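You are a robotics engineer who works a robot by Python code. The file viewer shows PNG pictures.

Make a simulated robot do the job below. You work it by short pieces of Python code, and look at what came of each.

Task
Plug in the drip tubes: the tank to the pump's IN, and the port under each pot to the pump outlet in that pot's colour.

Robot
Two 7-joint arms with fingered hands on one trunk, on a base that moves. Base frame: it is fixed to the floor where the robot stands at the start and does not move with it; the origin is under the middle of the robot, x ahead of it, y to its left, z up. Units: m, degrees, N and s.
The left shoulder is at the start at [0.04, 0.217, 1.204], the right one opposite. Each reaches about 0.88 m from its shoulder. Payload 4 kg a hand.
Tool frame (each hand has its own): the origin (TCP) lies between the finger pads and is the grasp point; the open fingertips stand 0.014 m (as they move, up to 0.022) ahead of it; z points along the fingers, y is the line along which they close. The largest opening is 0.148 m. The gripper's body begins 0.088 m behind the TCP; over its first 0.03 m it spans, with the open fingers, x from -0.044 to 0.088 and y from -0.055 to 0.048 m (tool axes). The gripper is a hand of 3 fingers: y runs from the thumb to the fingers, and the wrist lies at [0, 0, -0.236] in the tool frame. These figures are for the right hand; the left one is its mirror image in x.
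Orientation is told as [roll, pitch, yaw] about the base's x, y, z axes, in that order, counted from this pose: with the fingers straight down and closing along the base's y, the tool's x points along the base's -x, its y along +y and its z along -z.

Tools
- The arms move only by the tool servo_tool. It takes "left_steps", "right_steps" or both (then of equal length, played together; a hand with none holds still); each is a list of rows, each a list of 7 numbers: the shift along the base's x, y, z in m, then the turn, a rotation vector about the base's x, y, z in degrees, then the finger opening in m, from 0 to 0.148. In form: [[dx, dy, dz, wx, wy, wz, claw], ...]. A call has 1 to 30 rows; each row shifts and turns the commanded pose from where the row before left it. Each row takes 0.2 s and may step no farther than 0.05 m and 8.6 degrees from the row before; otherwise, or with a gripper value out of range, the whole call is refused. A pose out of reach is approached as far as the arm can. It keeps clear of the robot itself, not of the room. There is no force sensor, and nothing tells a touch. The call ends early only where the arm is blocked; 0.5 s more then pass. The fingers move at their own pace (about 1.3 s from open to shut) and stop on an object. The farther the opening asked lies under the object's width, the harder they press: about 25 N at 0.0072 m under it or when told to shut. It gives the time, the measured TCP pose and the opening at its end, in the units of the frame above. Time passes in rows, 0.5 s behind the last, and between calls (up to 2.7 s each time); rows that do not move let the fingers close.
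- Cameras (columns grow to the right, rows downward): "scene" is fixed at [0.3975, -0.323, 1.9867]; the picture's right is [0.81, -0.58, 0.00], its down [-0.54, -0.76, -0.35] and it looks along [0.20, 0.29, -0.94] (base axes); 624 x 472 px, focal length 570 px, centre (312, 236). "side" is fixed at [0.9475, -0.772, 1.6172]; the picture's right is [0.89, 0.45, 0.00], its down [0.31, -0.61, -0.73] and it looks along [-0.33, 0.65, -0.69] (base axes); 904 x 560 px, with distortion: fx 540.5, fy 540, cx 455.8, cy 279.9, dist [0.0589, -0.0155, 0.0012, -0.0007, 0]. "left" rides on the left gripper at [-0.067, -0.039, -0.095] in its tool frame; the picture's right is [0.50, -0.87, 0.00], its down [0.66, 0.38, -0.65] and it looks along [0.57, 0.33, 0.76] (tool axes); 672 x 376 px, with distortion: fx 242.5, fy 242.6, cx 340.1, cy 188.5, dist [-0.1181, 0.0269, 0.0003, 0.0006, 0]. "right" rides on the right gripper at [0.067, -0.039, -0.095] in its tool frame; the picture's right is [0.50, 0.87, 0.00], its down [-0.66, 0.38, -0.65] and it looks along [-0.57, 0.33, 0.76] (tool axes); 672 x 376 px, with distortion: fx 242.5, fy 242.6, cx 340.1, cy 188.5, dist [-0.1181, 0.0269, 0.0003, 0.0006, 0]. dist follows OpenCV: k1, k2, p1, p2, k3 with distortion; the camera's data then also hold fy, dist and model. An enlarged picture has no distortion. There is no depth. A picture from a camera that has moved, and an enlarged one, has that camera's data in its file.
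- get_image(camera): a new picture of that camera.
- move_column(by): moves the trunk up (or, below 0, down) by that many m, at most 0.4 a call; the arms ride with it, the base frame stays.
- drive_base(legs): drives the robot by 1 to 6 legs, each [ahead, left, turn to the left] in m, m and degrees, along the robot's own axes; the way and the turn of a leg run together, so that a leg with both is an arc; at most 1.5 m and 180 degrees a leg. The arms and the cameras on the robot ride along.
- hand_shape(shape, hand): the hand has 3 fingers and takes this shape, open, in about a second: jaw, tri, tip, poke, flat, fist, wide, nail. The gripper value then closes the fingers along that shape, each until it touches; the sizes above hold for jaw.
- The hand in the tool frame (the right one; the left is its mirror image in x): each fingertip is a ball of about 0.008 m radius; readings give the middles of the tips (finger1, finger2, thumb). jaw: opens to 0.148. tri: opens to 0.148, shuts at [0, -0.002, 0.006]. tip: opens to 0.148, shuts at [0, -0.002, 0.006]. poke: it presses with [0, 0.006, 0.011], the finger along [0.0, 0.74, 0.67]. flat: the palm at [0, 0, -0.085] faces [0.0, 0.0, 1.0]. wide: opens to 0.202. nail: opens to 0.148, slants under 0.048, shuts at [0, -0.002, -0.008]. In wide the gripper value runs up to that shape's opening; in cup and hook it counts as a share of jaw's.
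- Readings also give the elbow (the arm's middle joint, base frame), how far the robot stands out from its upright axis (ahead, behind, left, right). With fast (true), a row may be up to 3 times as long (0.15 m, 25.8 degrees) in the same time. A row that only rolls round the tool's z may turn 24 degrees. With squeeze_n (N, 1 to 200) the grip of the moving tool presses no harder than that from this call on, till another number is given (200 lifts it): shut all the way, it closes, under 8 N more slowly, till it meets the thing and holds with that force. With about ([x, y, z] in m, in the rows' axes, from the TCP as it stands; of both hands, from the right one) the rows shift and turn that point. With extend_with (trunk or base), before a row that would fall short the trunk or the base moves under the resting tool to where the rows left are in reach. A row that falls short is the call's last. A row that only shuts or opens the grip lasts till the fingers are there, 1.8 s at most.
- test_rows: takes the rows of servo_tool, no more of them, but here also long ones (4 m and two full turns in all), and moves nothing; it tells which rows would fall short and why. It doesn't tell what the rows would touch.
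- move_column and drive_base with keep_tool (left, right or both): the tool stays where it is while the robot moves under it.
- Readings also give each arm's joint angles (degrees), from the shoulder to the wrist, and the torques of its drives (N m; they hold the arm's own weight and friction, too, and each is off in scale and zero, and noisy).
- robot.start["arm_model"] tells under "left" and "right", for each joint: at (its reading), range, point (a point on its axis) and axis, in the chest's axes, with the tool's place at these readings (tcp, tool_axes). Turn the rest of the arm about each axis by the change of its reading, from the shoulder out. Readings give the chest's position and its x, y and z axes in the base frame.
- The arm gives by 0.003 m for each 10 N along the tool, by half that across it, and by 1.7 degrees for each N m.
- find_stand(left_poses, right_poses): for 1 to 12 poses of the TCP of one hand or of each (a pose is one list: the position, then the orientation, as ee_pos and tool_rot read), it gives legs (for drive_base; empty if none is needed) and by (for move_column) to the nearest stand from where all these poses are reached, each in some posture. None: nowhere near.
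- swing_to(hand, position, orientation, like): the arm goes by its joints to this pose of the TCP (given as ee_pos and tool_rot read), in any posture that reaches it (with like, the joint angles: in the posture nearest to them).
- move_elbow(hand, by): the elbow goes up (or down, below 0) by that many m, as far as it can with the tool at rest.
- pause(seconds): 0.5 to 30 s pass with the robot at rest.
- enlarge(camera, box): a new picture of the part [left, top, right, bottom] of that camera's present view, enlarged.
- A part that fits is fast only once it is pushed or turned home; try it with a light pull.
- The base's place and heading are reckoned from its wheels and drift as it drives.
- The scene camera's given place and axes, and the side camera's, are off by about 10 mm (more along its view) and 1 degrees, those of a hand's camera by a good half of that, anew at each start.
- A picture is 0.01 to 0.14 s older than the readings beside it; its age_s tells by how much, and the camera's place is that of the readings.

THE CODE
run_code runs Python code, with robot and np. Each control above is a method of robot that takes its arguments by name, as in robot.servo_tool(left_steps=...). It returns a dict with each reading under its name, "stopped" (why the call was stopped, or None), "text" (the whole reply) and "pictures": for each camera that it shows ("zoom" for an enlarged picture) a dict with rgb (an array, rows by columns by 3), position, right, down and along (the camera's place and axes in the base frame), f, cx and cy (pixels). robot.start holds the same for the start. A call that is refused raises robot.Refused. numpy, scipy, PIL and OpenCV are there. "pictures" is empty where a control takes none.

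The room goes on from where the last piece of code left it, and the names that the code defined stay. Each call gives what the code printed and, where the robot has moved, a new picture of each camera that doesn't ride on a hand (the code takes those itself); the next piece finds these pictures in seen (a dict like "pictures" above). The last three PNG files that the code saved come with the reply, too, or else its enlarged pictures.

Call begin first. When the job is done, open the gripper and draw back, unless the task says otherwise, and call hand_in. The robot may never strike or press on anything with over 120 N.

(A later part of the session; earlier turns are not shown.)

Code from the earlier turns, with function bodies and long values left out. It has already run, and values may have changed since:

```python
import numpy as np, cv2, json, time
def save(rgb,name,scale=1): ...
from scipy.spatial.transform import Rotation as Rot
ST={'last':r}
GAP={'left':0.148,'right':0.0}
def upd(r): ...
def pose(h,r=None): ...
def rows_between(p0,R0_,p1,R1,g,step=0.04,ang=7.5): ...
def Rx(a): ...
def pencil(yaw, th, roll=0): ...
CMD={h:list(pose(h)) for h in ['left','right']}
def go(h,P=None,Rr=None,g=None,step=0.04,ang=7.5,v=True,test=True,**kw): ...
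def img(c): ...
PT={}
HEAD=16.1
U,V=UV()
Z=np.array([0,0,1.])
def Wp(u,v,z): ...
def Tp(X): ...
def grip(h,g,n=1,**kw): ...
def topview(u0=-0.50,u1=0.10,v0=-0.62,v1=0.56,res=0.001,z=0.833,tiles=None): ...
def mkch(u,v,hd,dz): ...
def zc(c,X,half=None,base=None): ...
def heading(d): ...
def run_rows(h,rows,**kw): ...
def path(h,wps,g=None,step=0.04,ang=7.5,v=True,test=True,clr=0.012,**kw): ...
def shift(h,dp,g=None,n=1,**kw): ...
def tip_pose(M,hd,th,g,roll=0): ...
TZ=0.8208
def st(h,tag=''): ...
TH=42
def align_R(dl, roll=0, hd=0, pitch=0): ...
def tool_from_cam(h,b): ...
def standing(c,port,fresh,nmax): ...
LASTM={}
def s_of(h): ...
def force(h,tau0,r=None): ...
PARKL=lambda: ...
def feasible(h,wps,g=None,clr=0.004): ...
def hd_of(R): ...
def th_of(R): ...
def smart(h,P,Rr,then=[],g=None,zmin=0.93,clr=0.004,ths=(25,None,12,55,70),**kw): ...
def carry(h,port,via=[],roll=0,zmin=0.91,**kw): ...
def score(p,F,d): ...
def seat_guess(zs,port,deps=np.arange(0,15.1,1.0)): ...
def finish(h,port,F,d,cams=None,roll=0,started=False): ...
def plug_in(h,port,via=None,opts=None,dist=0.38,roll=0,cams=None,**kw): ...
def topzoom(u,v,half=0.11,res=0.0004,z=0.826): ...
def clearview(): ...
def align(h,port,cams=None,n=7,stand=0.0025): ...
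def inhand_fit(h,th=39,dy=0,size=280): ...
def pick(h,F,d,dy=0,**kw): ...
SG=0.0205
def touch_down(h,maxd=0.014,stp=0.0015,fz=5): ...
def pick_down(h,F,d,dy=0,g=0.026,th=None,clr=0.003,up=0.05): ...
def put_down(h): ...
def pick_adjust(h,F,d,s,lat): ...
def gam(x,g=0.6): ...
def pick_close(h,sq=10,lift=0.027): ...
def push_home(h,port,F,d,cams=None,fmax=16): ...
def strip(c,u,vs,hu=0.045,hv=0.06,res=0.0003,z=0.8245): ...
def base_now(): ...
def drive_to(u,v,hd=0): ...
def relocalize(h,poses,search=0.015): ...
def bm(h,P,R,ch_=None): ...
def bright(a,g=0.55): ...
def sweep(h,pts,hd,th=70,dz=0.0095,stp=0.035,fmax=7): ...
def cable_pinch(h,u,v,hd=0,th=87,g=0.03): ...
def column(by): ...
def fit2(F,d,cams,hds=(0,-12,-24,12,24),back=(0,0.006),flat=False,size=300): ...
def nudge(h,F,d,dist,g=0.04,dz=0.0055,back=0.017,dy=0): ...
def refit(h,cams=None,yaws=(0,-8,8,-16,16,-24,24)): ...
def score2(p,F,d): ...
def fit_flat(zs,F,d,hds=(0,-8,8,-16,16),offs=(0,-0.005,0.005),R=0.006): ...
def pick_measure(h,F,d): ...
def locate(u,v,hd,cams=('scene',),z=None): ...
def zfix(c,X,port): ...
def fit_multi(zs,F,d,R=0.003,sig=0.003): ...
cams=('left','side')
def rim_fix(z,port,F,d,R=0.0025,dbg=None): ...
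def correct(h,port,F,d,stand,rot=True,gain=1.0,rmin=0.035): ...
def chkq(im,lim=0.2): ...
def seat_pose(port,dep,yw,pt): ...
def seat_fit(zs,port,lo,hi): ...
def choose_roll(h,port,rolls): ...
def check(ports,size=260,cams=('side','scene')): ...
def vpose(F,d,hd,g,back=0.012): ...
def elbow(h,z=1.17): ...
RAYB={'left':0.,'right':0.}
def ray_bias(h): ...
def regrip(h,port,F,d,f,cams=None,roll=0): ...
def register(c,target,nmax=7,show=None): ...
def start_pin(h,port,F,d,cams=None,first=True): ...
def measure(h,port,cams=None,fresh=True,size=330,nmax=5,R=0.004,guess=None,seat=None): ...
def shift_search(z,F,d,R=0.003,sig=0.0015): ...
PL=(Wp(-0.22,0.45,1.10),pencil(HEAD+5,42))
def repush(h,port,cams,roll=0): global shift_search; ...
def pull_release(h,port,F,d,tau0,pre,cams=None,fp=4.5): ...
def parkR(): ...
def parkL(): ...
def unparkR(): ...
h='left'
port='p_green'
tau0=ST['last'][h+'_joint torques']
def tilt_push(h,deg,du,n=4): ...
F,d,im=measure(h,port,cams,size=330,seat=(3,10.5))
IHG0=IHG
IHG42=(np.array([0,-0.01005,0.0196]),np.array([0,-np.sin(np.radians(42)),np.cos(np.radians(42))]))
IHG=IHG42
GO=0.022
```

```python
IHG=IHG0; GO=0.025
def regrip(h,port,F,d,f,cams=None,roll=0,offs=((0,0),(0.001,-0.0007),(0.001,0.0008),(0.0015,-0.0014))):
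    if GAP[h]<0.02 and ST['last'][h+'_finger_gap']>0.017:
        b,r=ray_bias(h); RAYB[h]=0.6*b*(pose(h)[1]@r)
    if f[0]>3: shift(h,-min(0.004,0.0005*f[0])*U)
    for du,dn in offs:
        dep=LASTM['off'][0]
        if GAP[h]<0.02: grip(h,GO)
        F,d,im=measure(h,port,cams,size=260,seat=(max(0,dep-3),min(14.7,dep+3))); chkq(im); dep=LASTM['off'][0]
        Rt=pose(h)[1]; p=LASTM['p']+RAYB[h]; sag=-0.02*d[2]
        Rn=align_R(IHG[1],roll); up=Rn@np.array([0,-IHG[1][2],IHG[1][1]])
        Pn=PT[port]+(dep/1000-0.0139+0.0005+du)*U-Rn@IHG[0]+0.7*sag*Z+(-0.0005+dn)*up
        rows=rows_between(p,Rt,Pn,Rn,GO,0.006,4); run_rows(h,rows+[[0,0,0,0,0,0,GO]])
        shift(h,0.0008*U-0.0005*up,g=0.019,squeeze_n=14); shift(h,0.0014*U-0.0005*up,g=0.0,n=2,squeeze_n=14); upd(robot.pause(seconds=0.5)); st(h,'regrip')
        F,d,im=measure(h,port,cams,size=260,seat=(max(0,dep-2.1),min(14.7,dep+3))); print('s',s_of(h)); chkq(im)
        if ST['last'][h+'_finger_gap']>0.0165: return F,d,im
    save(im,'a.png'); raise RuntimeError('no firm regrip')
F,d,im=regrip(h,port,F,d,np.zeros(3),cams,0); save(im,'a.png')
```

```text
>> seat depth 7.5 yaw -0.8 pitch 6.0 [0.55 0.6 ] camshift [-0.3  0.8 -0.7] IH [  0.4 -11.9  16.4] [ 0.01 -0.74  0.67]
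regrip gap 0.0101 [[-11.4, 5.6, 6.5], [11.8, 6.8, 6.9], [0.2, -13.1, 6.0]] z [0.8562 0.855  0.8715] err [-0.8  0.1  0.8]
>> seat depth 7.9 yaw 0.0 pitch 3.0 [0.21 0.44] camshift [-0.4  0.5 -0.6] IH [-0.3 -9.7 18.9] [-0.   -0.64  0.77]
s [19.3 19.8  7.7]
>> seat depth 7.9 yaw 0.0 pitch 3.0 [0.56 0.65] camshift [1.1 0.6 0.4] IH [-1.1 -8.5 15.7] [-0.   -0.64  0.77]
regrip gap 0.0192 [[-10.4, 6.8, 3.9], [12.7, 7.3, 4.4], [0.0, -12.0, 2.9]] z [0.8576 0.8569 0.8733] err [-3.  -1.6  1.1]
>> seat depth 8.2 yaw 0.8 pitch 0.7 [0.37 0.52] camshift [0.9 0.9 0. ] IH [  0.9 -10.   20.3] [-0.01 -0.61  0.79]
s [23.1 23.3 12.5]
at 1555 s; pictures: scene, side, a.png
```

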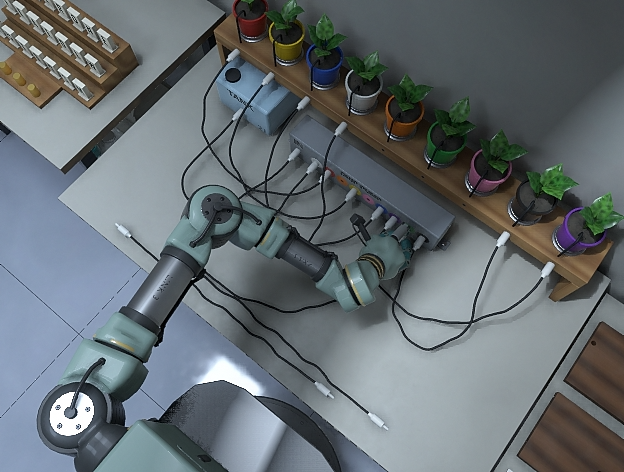

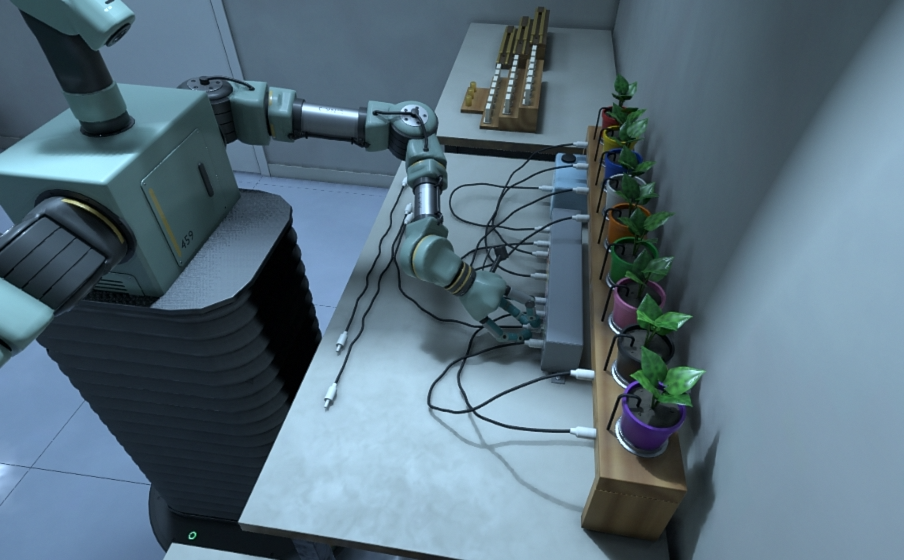

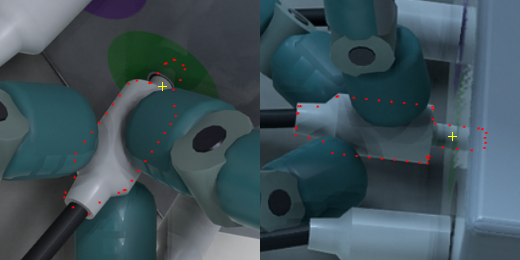

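```python
shift(h,-0.0015*U)
F,d,im,tau0,pre=push_home(h,port,F,d,cams); ims=[im]; save(im,'b.png')
assert LASTM['off'][0]>13.6
ims.append(pull_release(h,port,F,d,tau0,pre,cams)); save(np.vstack(ims),'b.png')
p,R=CMD[h]; go(h,p+0.06*Z-0.01*U,R,clr=0.0); parkL()
save(check([port,'p_black','p_purple']),'a.png')
im=topview(-0.42,0.1,-0.45,0.56,res=0.0009,z=0.825); save(im,'c.png')
```

```text
force [10.7 -2.4 -0.3]
>> seat depth 13.1 yaw 0.0 pitch 2.0 [0.36 0.4 ] camshift [ 0.5  0.8 -0.2] IH [-0.5 -9.9 17.3] [-0.   -0.63  0.77]
s [20.9 21.9 10.2]
force [14.2 -2.7 -1. ]
>> seat depth 14.9 yaw 1.5 pitch 2.0 [0.35 0.4 ] camshift [ 0.7 -0.   0.5] IH [-0.3 -9.5 18.1] [-0.03 -0.63  0.77]
s [21.  22.6 10.5]
pull force [-6.6  2.1 -0.2]
>> seat depth 14.3 yaw 0.0 pitch 2.0 [0.36 0.38] camshift [1.3 0.1 0.9] IH [  0.6 -10.7  19.5] [-0.   -0.63  0.78]
>> seat depth 14.5 yaw 0.7 pitch 0.0 [0.43 0.64] camshift [1.3 0.2 0.8] IH [-0.7 11.2 72.1] [-0.01 -0.6   0.8 ]
left at [-0.0594 -0.1067  0.9753] err [-1.3 -0.  -0. ] [ 0.2 -0.2  0.4] q [  97   20 -104  108   67  -95  -53]
left at [-0.2223  0.4509  1.0986] err [-2.5  0.2 -1.4] [ 0.2 -0.   0.4] q [ 107   96  -85  101  105  -75 -148]
p_green [14.5 -0.7  2. ] fit [14.3   0.12  0.4 ] [0.47 0.39]
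p_black [14.2  0.8  2. ] fit [13.82  0.27  0.21] [0.52 0.41]
p_purple [13.8  0.   0. ] fit [13.75  0.08 -0.45] [0.5  0.42]
at 1569 s; pictures: scene, side, b.png, a.png, c.png
```

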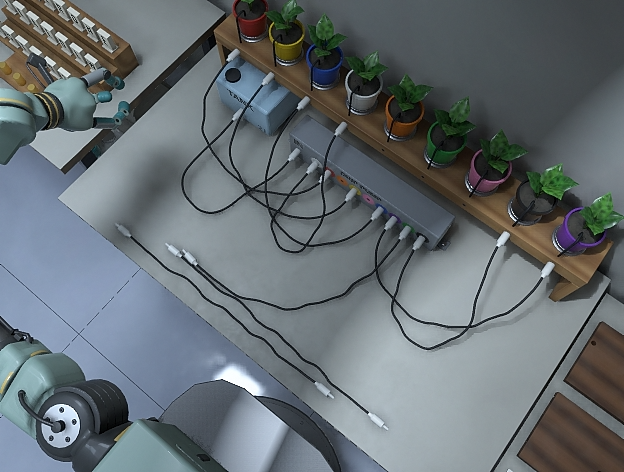

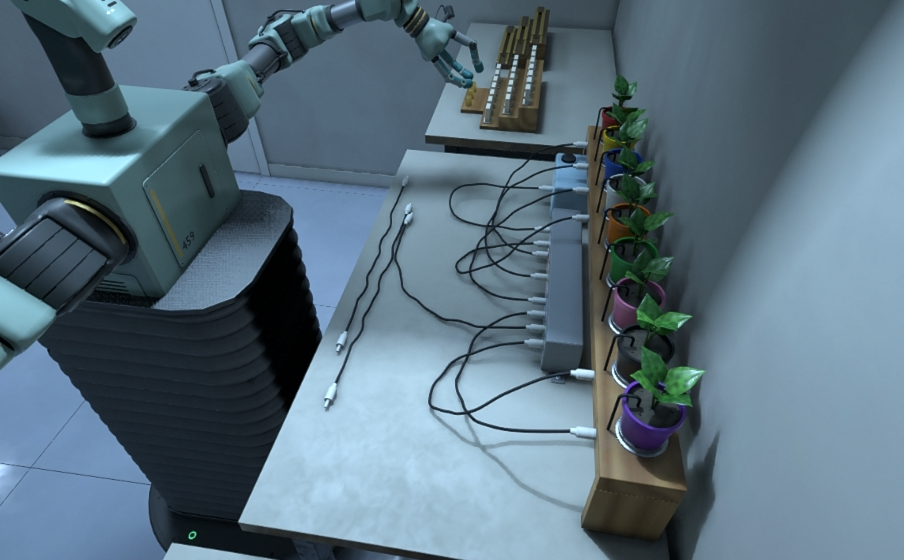

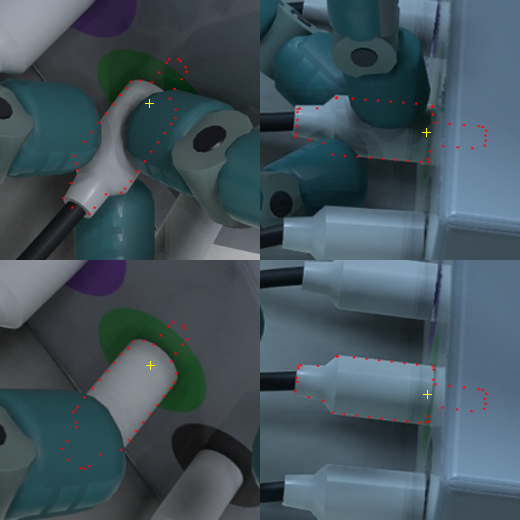

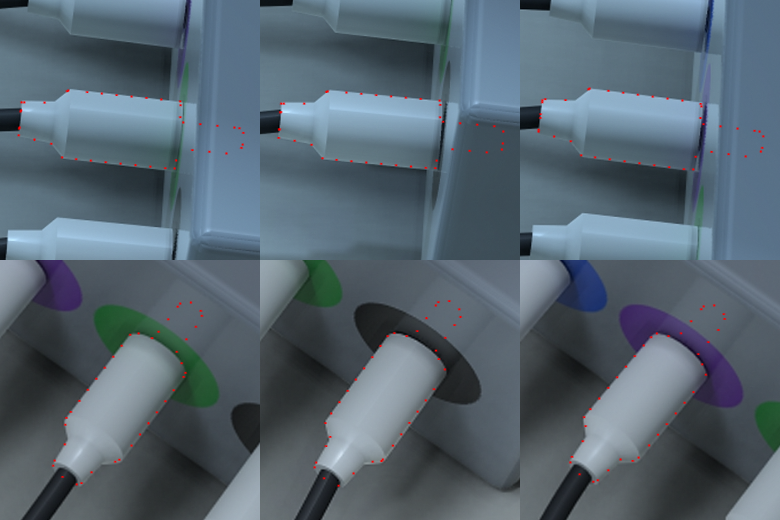

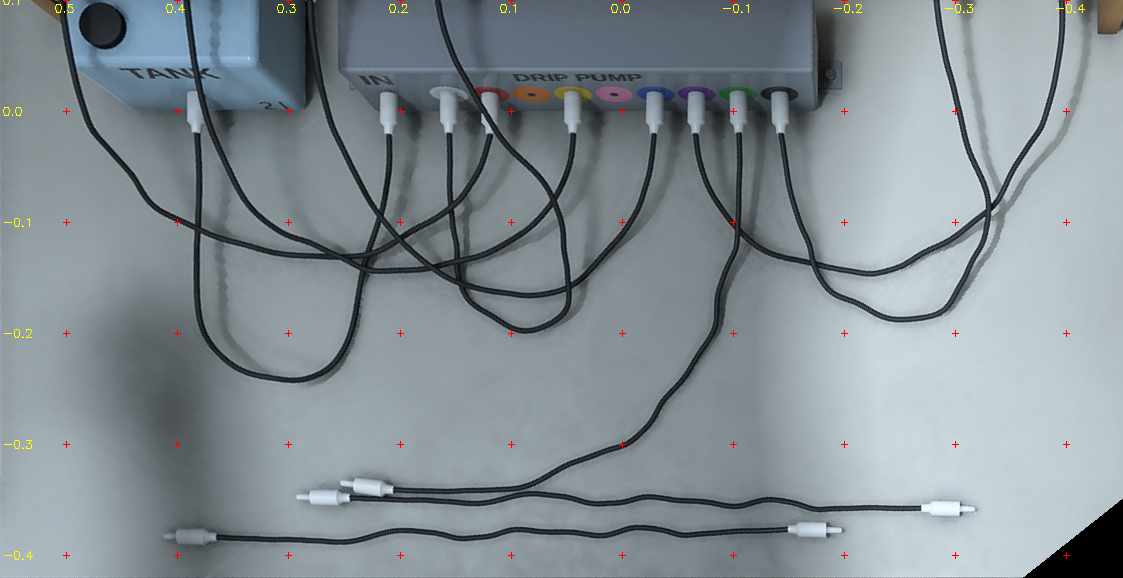

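```python
smart(h,Wp(-0.22,0.1,1.03),pencil(HEAD+10,65),g=0.03,clr=0.02,ths=(None,55))
cable_pinch(h,-0.3115,0.034,hd=20,th=87,g=0.028)
grip(h,0.012,squeeze_n=8); grip(h,0.0,squeeze_n=8); st(h)
shift(h,0.008*Z,n=2); shift(h,-0.10*V+0.075*U,n=12); st(h)
shift(h,-0.005*Z); grip(h,0.028); shift(h,0.12*Z,n=3)
path(h,[(Wp(-0.2,0.2,1.08),pencil(HEAD+5,55)),PL],clr=0.02,g=0.026)
im=topview(-0.42,0.1,-0.45,0.56,res=0.0009,z=0.825); save(im,'c.png')
```

```text
left at [-0.2224  0.1009  1.0284] err [-2.6  0.2 -1.6] [ 0.3 -0.3  0.4] q [ 109   55  -94  130  115 -108  -61]
left at [-0.3149  0.0353  0.8951] err [-1.7  1.6  0.4] [ 0.4 -0.1 -0. ] q [  96   45 -102  133  115  -99  -42]
[(0.8317, 2.8), (0.8314, 1.6), (0.8293, -1.0), (0.8291, -4.3)]
 gap 0.027 [[-19.7, 10.8, 6.5], [19.8, 11.1, 5.4], [0.3, -23.1, 6.0]] z [0.8287 0.8296 0.831 ] err [-0.3 -1.3  1. ]
 gap 0.0 [[-6.3, 2.9, 8.3], [6.6, 4.3, 8.1], [0.7, -5.9, 7.8]] z [0.8275 0.8275 0.8285] err [-0.7 -0.6  1.2]
 gap 0.0 [[-5.2, 3.3, 6.7], [5.3, 2.7, 6.7], [0.4, -5.3, 7.5]] z [0.8334 0.8334 0.8331] err [ 0.1 -0.2 -2.4]
left at [-0.2208  0.4513  1.0984] err [-1.2  1.  -1.6] [ 0.1 -0.3  0.1] q [  97   96  -77  100  105  -74 -149]
at 1591 s; pictures: scene, side, c.png
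```

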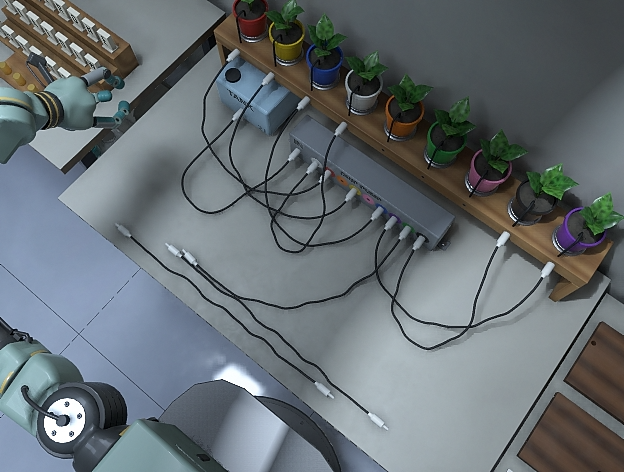

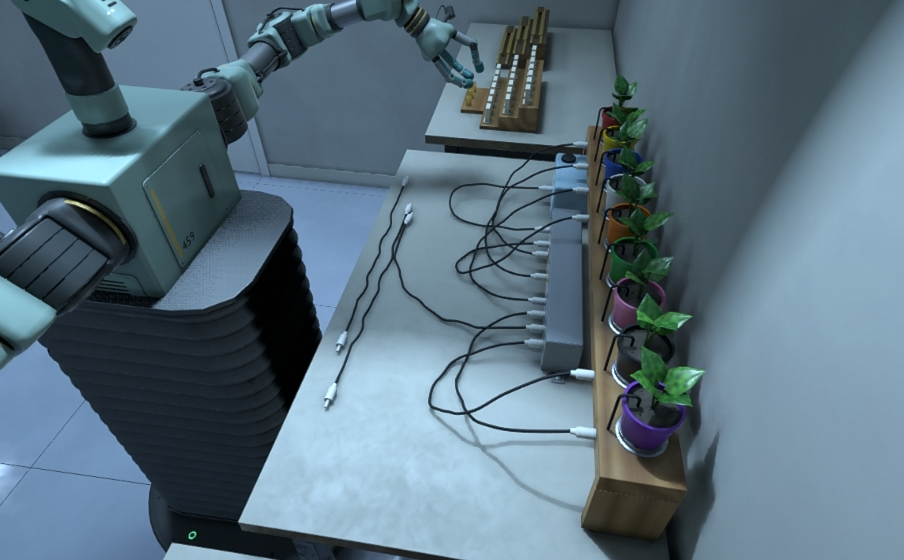

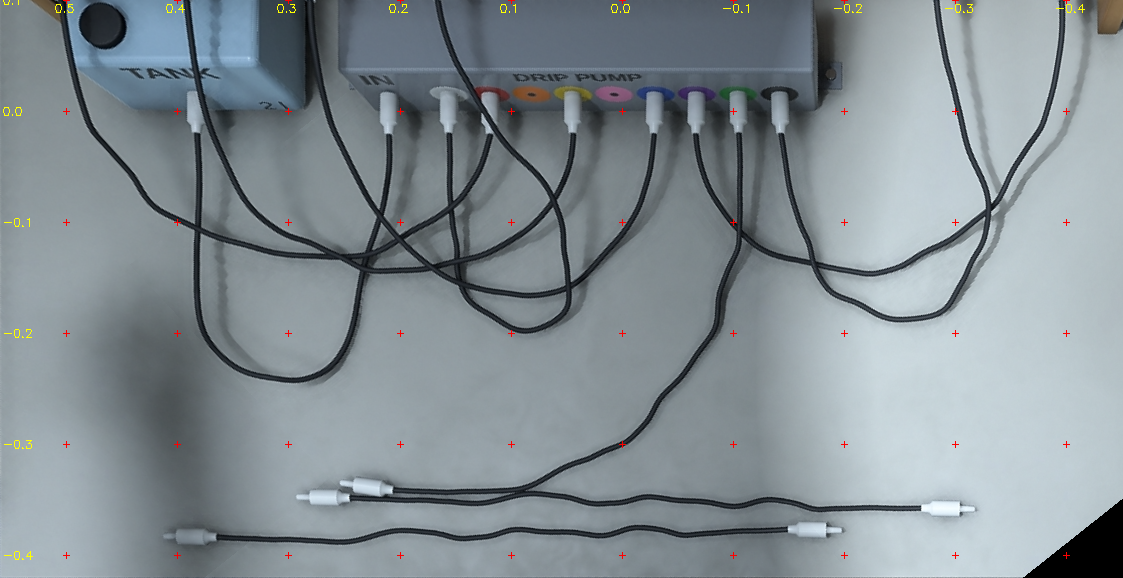

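```python
F,d,im=locate(-0.337,0.24,85); save(im,'a.png')
P,Rr=tip_pose(np.r_[(F-0.018*d)[:2],TZ+0.0148],heading(d)+5,TH,0.04); print(bm(h,P,Rr),bm(h,P+0.06*Z,Rr))
for via in ([(Wp(-0.15,0.36,1.02),pencil(HEAD+45,45)),(Wp(-0.22,0.28,0.97),pencil(HEAD+88,45))],[(Wp(-0.15,0.3,1.02),pencil(HEAD+45,65)),(Wp(-0.22,0.25,0.97),pencil(HEAD+88,60))]):
    print(feasible(h,via+[(P+0.06*Z,Rr),(P,Rr),(P+0.06*U,Rr)],0.04,0.002))
```

```text
plug [-0.3362  0.2381  0.828 ] hd 81.6 [0.62] sc 0.87
(14, [95, 39, -133, 130, 118, -134, 53]) (9, [109, 38, -137, 135, 124, -129, 49])
(True, 'every row is in reach')
(True, 'every row is in reach')
at 1591 s; pictures: scene, side, a.png
```

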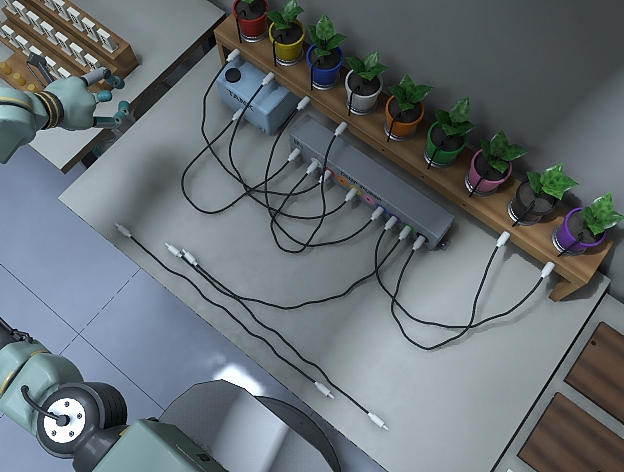

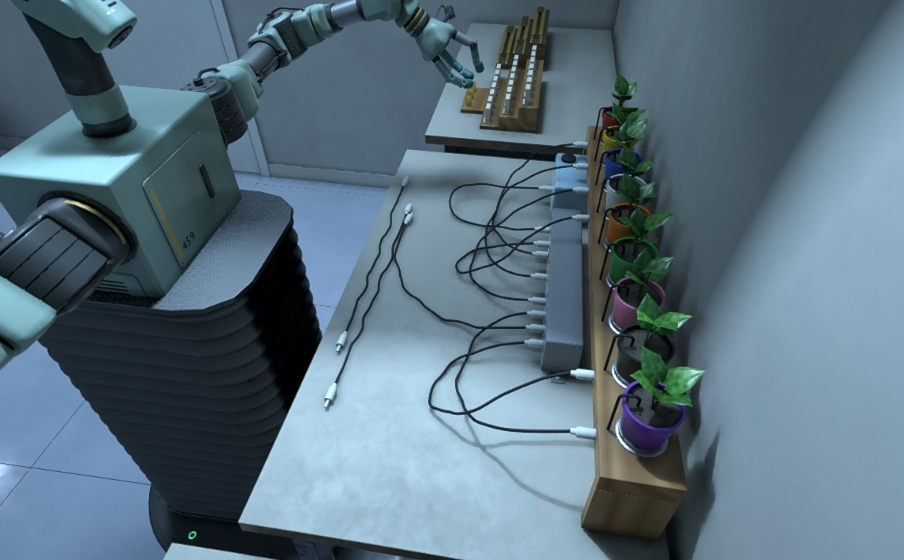

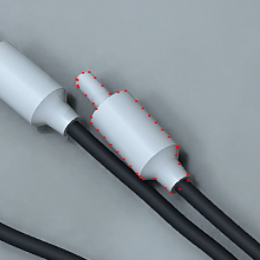

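```python
path(h,[(Wp(-0.15,0.36,1.02),pencil(HEAD+45,45)),(Wp(-0.22,0.28,0.97),pencil(HEAD+88,45)),(P+0.06*Z,Rr)],g=0.04,clr=0.01)
F2=nudge(h,F,d,-0.048,dz=0.0068,back=0.018,dy=5)
shift(h,-0.015*Z,n=2)
F,d,im=locate(*Tp(F2)[:2],heading(d)-HEAD-5,cams=('left',)); save(im,'a.png'); save(img(h)['rgb'],'b.png')
```

```text
left at [-0.341   0.2265  0.9116] err [-2.7  0.7  1.6] [0.3 0.1 0.2] q [ 108   41 -134  136  127 -136   51]
left at [-0.341   0.2258  0.9101] err [-2.5 -0.   0.1] [0.4 0.3 0.3] q [ 108   40 -134  136  126 -135   51]
 gap 0.0393 [[-24.2, 14.0, 6.3], [24.8, 13.5, 5.4], [-0.9, -28.4, 5.8]] z [0.8364 0.8371 0.8683] err [-1.6  1.1  0.9]
plug [-0.2923  0.2301  0.828 ] hd 63.7 [0.44] sc 0.43
at 1603 s; pictures: scene, side, a.png, b.png
```

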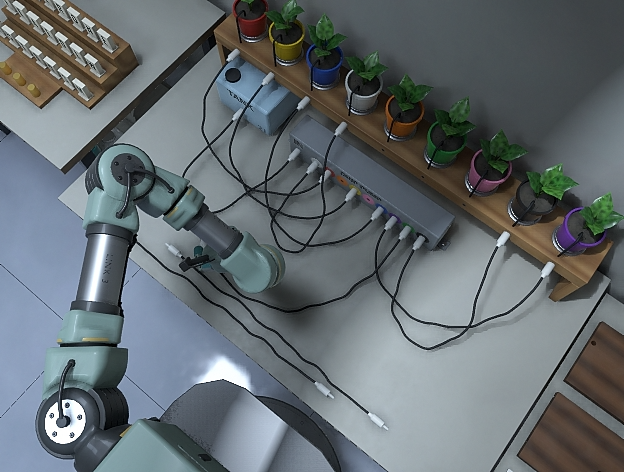

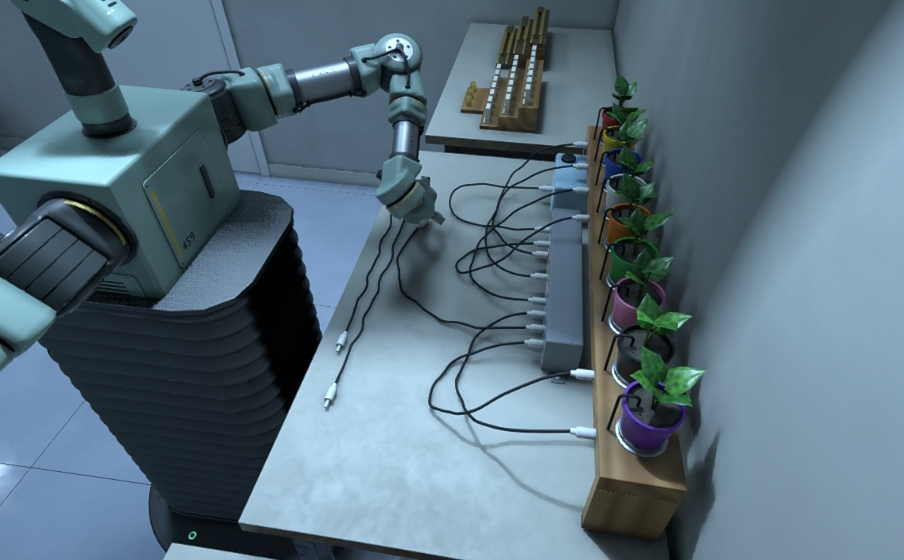

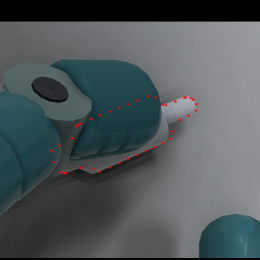

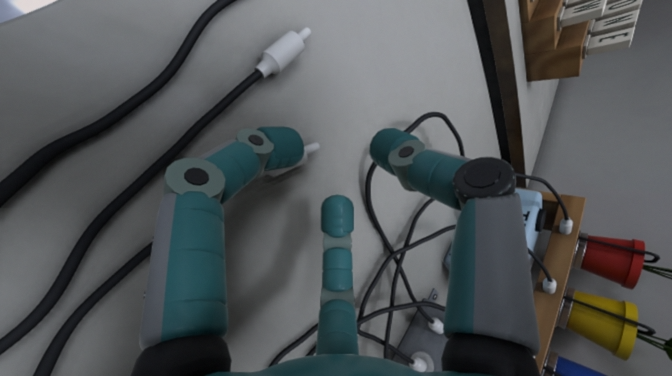

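```python
for dy in (0,10):
    P,Rr=tip_pose(np.r_[(F-SG*d)[:2],TZ+0.008],heading(d)+dy,TH,0.026); print(dy,bm(h,P,Rr),bm(h,P+0.03*Z,Rr),bm(h,P+0.03*Z,Rr,mkch(-0.686,-0.154,0,0.01)))
column(0.05); ch=mkch(-0.686,-0.154,0,0.0)
ok=pick(h,F,d,dy=8,up=0.035); print(ok)
```

```text
0 (9, [91, 42, -132, 135, 100, -139, 38]) (6, [97, 41, -133, 138, 104, -137, 38]) (12, [85, 44, -129, 132, 96, -140, 36])
10 (14, [93, 38, -132, 130, 107, -134, 42]) (12, [99, 38, -133, 132, 111, -133, 42]) (17, [86, 41, -128, 127, 104, -138, 42])
chest [0.1631, -0.3133, 1.2031] [array([-1.8, -1. , -0. ]), array([-1.2, -2.7, -1.9])]
left at [-0.301   0.2152  0.8474] err [-1.5  0.7  0.8] [0.1 0.1 0.4] q [  86   40 -129  127  101 -137   41]
touch [(0.8318, -0.4), (0.8311, 0.2), (0.829, 0.6), (0.8285, -1.1), (0.8274, -2.6), (0.8277, -8.6)]
s 21.1 lat -2.5 dyaw -9.9 q [0.54] sc 0.53 tipz [0.8274 0.8279]
0.02 gap 0.0216 [[-13.2, 4.5, 2.7], [13.3, 3.0, 2.6], [0.4, -10.6, 2.8]] z [0.8294 0.8306 0.8406] err [-1.4 -0.9  0.6]
0.013 gap 0.0209 [[-13.2, 4.5, 2.7], [13.3, 3.0, 2.6], [0.4, -10.6, 2.8]] z [0.8294 0.8305 0.8405] err [-1.2 -1.   1.5]
up gap 0.0201 [[-13.3, 5.4, 4.6], [12.5, 4.9, 4.7], [-0.3, -11.6, 1.9]] z [0.8524 0.8527 0.8669] err [-1.6 -0.7 -0.5]
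inhand [ 0.4 -8.2 15.9] yaw 6.1 th 39.4 [0.35] s [18.7 15.6  8.7]
True
at 1616 s; pictures: scene, side, c.png
```

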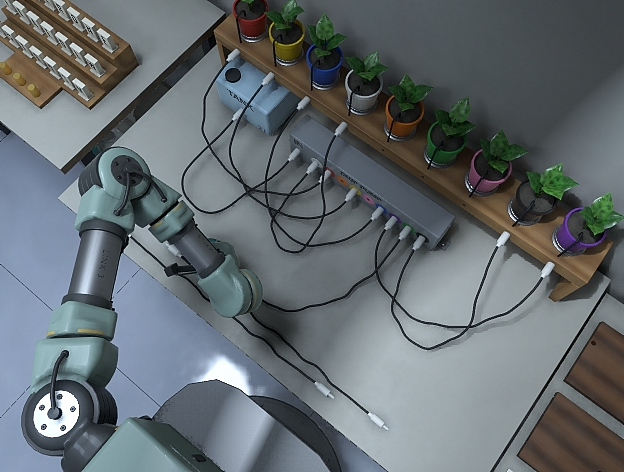

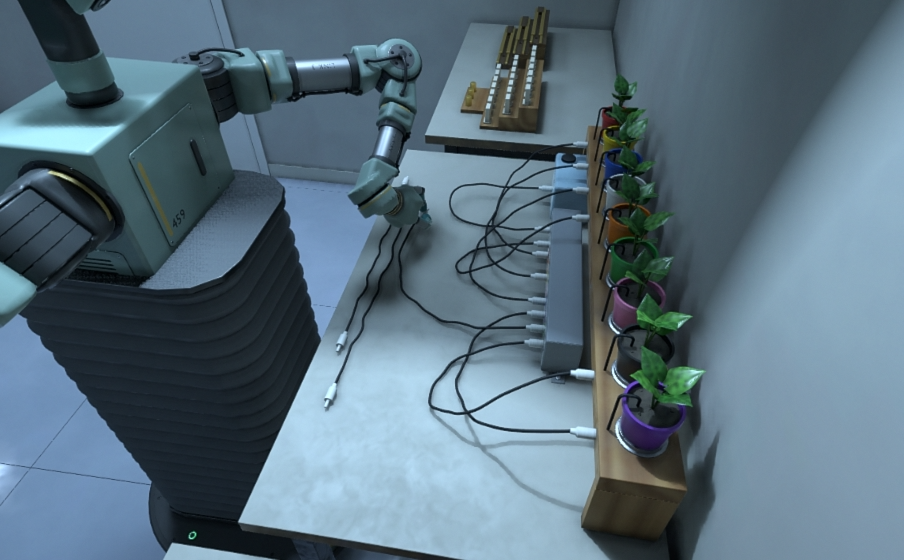

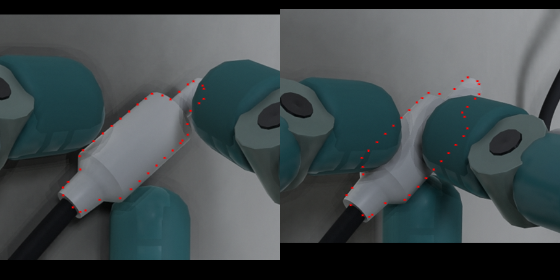

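```python
port='s_green'
wps=[(Wp(-0.24,0.16,0.94),pencil(HEAD+75,42)),(Wp(-0.10,0.02,1.05),pencil(HEAD+45,42)),(Wp(-0.07,-0.2,1.04),pencil(HEAD+5,40,-10)),(Wp(-0.03,-0.10,1.01),pencil(HEAD+2,40,-5))]
print(feasible(h,wps,None,0.01))
path(h,wps,step=0.02,ang=5); st(h); inhand_fit(h,39,-12)
ROLL=choose_roll(h,port,(-5,-15,-25))
carry(h,port,via=[],roll=ROLL,ths=(None,))
F,d,im=align(h,port,cams); save(im,'a.png')
```

```text
(True, 'every row is in reach')
left at [-0.0312 -0.1021  1.0098] err [-0.5 -2.4 -0.2] [ 0.1 -0.2  0.2] q [ 81  22 -84 101  63 -98 -65]
 gap 0.0194 [[-12.4, 5.5, 3.8], [13.4, 3.8, 3.7], [-0.6, -10.4, 1.4]] z [1.0021 1.0057 1.0168] err [-0.5 -2.4 -0.2]
inhand [-0.5 -7.7 15.8] yaw 2.0 th 39.7 [0.48] s [18.  16.1  9.3]
-5 every row is in reach
left at [ 0.0322 -0.0749  0.9613] err [-2.9  1.7  1.5] [ 0. -0. -0.] q [ 77  21 -85  85  54 -80 -80]
 gap 0.0193 [[-12.6, 5.2, 4.4], [12.8, 4.8, 4.0], [-0.6, -10.4, 1.4]] z [0.9534 0.9562 0.9683] err [-2.9  1.7  1.5]
>> tip [-7.7 -2.7 -2.3] yaw -0.4 pitch -0.1 [0.42 0.46] IH [-0.1 -6.7 16.4] [ 0.04 -0.64  0.77]  rim [0. 0.] 0.51 1.00
>> tip [-3.1 -0.8 -0.1] yaw -0.4 pitch -0.1 [0.39 0.45] IH [ 0.2 -6.4 17.2] [ 0.04 -0.64  0.77]  rim [-0. -0.] 0.40 0.78
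>> tip [-0.9 -0.3  0.1] yaw -0.7 pitch -1.3 [0.42 0.43] IH [-0.1 -7.1 16.9] [ 0.05 -0.62  0.78]  rim [-0.9  1. ] 0.32 0.67
at 1629 s; pictures: scene, side, a.png
```

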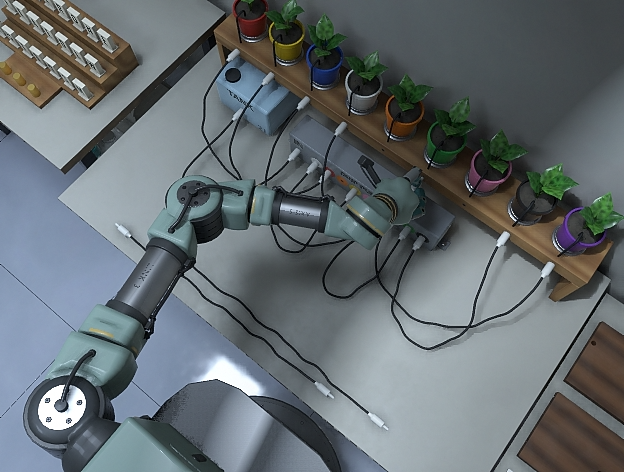

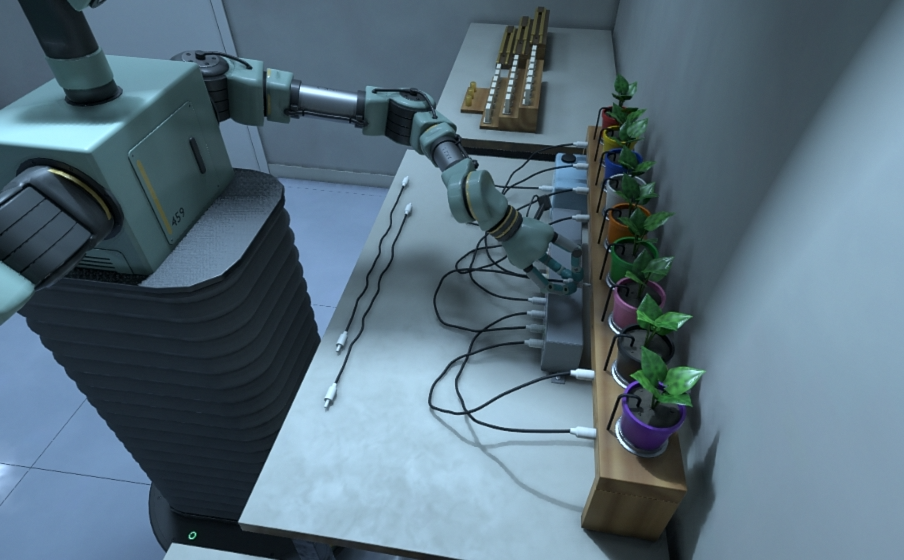

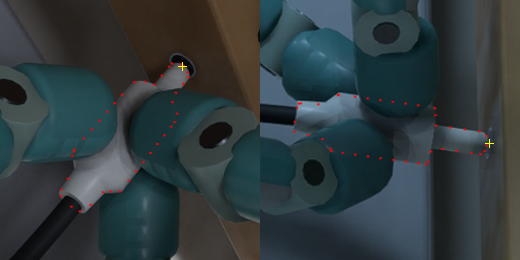

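```python
finish(h,port,F,d,cams,roll=ROLL)
print(st(h))
```

```text
>> seat depth 3.2 yaw -2.2 pitch 0.0 [0.38 0.49] camshift [ 1.1 -0.   0.8] IH [-0.  -7.5 16.3] [ 0.07 -0.63  0.77]
force [ 1.1 -1.  -0.4]
force [ 5.1 -1.7 -0.3]
>> seat depth 7.4 yaw 0.0 pitch 0.0 [0.32 0.33] camshift [1.4 0.4 0.6] IH [ 0.2 -6.1 16.6] [ 0.03 -0.64  0.77]
ray bias -0.1 (ex 0.1 en -0.2)
>> seat depth 7.4 yaw 0.8 pitch 0.0 [0.36 0.4 ] camshift [ 1.3 -0.2  1. ] IH [-0.4 -6.4 17. ] [ 0.02 -0.64  0.77]
regrip gap 0.0212 [[-11.9, 5.0, 2.7], [13.0, 6.2, 1.8], [-0.1, -8.4, 1.1]] z [0.9543 0.9559 0.9669] err [-3.4 -1.   0.9]
>> seat depth 7.8 yaw 1.5 pitch -3.0 [0.18 0.44] camshift [ 0.4 -0.8  1. ] IH [ -1.2 -10.2  20. ] [-0.03 -0.56  0.83]
s [22.4 24.7 16.7]
force [ 9.2 -0.3 -1.2]
>> seat depth 14.3 yaw 0.0 pitch 0.0 [0.3  0.35] camshift [ 2.3 -0.1  1.8] IH [-1.  -7.9 17.6] [-0.  -0.6  0.8]
s [20.  20.7 14.1]
pull force [-6.8  3.7  0.3]
>> seat depth 14.3 yaw 0.0 pitch 0.0 [0.31 0.36] camshift [ 1.8 -0.2  1.6] IH [-0.4 -8.4 19.6] [-0.  -0.6  0.8]
>> seat depth 13.8 yaw 0.0 pitch -1.3 [0.36 0.55] camshift [ 0.9 -0.5  0.9] IH [-0.9 15.6 72.1] [-0.   -0.58  0.81]
 gap 0.0266 [[-17.8, 10.1, 5.9], [17.1, 10.2, 4.9], [0.4, -21.5, 6.2]] z [0.9992 1.0025 1.0258] err [-3.3 -0.7  1.3]
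None
at 1644 s; pictures: scene, side, b.png
```

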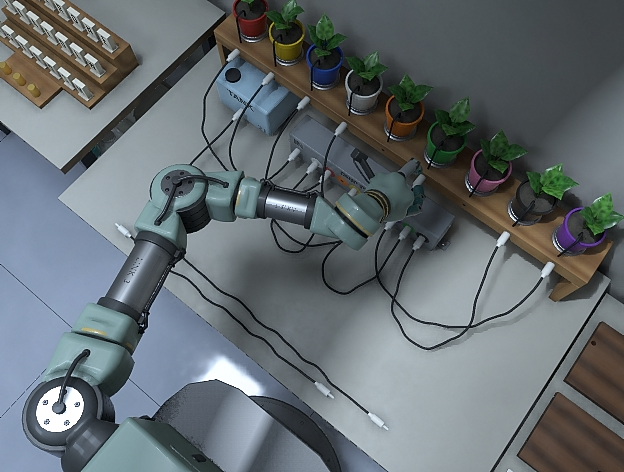

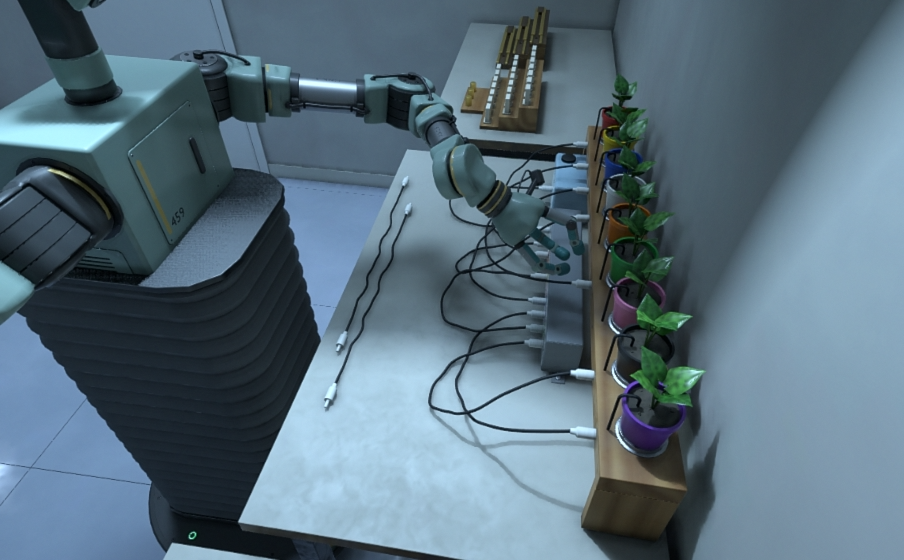

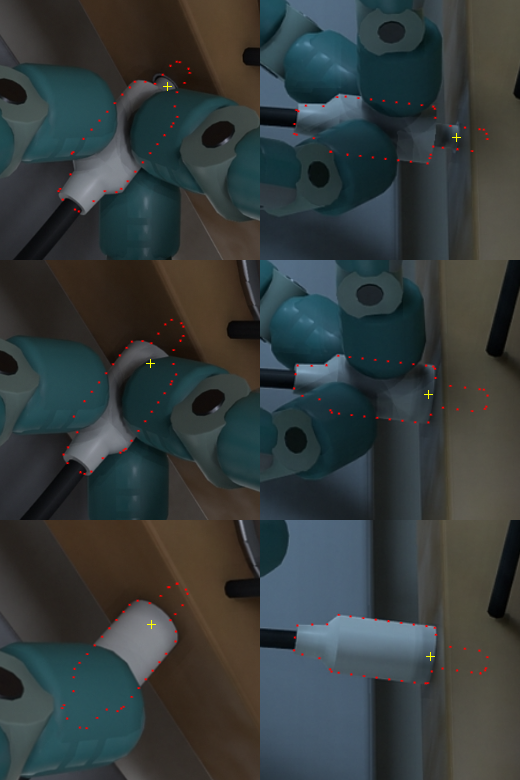

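```python
parkL()
im=check(['s_green','p_green','p_purple','p_black'])
import inspect
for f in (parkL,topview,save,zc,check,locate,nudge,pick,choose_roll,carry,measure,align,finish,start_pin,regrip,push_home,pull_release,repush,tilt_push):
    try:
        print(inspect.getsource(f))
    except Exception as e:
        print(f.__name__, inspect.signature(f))
```

```text
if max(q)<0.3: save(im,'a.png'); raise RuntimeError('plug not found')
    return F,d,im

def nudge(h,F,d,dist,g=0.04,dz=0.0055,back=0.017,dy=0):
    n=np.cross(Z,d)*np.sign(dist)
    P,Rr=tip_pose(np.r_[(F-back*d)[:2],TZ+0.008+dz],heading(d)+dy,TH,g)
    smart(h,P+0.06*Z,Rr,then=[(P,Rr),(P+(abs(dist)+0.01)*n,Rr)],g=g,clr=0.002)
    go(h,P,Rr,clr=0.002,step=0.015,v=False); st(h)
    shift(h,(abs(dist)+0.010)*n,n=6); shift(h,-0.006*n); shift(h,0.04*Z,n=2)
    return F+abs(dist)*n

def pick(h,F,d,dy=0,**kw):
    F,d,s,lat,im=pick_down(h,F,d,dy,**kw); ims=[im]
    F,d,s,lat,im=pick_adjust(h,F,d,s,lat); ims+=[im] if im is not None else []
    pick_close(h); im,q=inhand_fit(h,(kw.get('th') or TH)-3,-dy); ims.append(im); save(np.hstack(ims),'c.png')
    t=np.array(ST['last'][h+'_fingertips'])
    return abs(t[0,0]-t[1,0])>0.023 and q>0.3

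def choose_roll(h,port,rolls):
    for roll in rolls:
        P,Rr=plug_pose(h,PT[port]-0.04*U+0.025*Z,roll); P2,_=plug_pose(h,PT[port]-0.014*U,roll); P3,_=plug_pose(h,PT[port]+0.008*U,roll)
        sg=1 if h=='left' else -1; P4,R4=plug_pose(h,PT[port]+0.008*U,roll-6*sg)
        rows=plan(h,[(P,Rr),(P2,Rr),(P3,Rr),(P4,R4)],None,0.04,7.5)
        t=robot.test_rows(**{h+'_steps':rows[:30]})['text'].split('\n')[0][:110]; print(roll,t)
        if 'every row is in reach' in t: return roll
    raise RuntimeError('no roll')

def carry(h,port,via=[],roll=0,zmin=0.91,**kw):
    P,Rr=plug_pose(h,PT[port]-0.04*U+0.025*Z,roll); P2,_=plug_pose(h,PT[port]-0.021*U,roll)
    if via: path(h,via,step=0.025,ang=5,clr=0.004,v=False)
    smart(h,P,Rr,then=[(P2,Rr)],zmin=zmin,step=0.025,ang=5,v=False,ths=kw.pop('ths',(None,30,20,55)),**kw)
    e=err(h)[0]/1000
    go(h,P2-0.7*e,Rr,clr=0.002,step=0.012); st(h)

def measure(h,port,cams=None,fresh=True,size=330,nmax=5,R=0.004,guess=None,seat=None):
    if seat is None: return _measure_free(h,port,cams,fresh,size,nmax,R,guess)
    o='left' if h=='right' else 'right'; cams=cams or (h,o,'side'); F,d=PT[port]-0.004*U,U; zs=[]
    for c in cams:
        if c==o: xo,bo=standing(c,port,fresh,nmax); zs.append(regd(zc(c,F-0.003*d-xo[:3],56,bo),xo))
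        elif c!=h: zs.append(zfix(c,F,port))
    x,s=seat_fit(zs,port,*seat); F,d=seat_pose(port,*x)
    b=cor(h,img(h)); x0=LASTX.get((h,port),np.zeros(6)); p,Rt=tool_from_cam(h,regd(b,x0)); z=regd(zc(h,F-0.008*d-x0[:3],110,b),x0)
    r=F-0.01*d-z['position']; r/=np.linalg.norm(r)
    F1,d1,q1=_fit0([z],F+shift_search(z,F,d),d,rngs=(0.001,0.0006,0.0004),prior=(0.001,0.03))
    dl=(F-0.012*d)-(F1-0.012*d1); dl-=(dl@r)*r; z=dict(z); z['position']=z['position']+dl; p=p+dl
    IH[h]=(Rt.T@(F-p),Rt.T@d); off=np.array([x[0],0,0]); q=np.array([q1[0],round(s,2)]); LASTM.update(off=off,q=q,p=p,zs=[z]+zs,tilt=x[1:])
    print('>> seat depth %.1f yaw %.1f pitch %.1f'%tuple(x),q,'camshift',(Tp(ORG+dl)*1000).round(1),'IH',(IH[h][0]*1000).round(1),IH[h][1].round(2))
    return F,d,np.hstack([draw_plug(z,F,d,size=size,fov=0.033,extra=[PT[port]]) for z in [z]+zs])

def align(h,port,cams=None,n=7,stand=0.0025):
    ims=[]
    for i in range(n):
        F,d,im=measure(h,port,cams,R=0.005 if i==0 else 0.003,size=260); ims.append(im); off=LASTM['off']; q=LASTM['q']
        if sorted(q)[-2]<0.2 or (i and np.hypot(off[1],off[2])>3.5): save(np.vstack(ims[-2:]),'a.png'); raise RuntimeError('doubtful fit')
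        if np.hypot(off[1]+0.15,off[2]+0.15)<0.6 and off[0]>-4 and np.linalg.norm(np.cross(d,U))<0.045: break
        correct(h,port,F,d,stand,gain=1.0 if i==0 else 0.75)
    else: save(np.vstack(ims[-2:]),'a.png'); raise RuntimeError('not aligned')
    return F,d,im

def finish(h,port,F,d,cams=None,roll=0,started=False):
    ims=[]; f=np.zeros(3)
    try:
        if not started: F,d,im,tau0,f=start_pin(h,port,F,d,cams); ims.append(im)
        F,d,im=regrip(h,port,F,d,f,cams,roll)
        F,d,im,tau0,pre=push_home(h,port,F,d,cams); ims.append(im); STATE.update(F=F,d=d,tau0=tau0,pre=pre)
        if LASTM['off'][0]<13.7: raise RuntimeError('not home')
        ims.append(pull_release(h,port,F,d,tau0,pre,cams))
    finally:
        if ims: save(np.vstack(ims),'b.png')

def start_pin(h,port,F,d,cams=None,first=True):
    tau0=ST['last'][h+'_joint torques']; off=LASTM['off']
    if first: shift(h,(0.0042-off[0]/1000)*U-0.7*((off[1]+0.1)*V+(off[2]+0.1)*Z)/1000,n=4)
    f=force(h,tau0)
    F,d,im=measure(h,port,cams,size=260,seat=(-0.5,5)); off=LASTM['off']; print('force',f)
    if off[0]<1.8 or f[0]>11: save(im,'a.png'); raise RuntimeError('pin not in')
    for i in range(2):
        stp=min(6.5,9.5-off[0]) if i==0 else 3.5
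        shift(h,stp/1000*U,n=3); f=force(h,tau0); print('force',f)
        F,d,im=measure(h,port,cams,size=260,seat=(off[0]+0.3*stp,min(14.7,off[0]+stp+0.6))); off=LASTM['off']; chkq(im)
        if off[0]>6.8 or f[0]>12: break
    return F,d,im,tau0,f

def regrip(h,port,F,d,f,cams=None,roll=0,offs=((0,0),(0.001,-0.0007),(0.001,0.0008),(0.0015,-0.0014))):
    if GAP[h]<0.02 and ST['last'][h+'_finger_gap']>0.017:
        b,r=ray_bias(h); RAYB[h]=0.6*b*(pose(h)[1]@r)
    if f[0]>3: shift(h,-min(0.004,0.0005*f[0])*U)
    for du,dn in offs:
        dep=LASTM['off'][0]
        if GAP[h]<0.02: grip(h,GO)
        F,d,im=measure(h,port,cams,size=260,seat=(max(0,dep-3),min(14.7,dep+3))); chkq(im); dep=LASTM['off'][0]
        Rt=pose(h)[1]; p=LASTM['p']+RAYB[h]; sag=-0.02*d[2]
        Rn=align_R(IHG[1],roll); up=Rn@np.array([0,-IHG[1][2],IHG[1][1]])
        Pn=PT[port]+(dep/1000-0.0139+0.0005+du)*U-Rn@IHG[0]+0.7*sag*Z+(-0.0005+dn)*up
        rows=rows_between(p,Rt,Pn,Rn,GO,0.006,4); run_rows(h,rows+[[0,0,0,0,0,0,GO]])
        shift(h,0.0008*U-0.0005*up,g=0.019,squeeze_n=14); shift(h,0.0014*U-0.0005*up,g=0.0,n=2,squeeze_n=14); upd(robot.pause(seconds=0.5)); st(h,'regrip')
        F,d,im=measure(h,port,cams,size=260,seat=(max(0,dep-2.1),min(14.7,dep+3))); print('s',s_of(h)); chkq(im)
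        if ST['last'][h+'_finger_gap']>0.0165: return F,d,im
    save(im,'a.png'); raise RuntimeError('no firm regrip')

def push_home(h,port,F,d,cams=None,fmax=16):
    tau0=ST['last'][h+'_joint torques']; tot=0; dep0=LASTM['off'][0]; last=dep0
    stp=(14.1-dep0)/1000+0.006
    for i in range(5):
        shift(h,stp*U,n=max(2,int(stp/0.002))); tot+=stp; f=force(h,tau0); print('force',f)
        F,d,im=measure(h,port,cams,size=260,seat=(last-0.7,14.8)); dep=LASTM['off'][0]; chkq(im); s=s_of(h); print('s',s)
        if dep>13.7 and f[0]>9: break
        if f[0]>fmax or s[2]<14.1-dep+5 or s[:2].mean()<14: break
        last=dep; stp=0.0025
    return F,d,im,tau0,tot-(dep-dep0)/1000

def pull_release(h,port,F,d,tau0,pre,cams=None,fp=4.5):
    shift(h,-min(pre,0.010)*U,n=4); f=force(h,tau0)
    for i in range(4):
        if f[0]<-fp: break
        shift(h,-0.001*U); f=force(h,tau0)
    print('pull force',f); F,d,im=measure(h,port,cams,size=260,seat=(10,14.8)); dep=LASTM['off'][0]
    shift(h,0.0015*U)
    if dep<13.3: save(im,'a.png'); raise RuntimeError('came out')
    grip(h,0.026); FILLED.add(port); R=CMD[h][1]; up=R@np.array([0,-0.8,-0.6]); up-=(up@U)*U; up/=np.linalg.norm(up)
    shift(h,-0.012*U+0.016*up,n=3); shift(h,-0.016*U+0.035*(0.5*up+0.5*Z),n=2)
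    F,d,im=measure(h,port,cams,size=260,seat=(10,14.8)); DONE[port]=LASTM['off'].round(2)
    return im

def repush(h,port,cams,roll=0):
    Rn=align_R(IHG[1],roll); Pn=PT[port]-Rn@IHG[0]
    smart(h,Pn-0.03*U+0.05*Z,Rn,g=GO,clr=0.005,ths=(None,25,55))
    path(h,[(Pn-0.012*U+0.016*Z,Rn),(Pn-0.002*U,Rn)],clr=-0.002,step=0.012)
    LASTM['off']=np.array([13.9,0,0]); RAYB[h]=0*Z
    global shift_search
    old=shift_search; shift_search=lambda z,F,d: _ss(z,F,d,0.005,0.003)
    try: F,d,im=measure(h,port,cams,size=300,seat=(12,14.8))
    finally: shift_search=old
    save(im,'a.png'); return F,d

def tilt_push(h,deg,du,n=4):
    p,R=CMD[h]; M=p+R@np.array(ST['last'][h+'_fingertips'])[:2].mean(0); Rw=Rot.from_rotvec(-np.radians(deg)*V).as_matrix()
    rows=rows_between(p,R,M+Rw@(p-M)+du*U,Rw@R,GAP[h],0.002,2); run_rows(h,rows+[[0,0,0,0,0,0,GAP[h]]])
at 1648 s; pictures: scene, side, 4328_zoom.png, 4329_zoom.png, 4330_zoom.png
```

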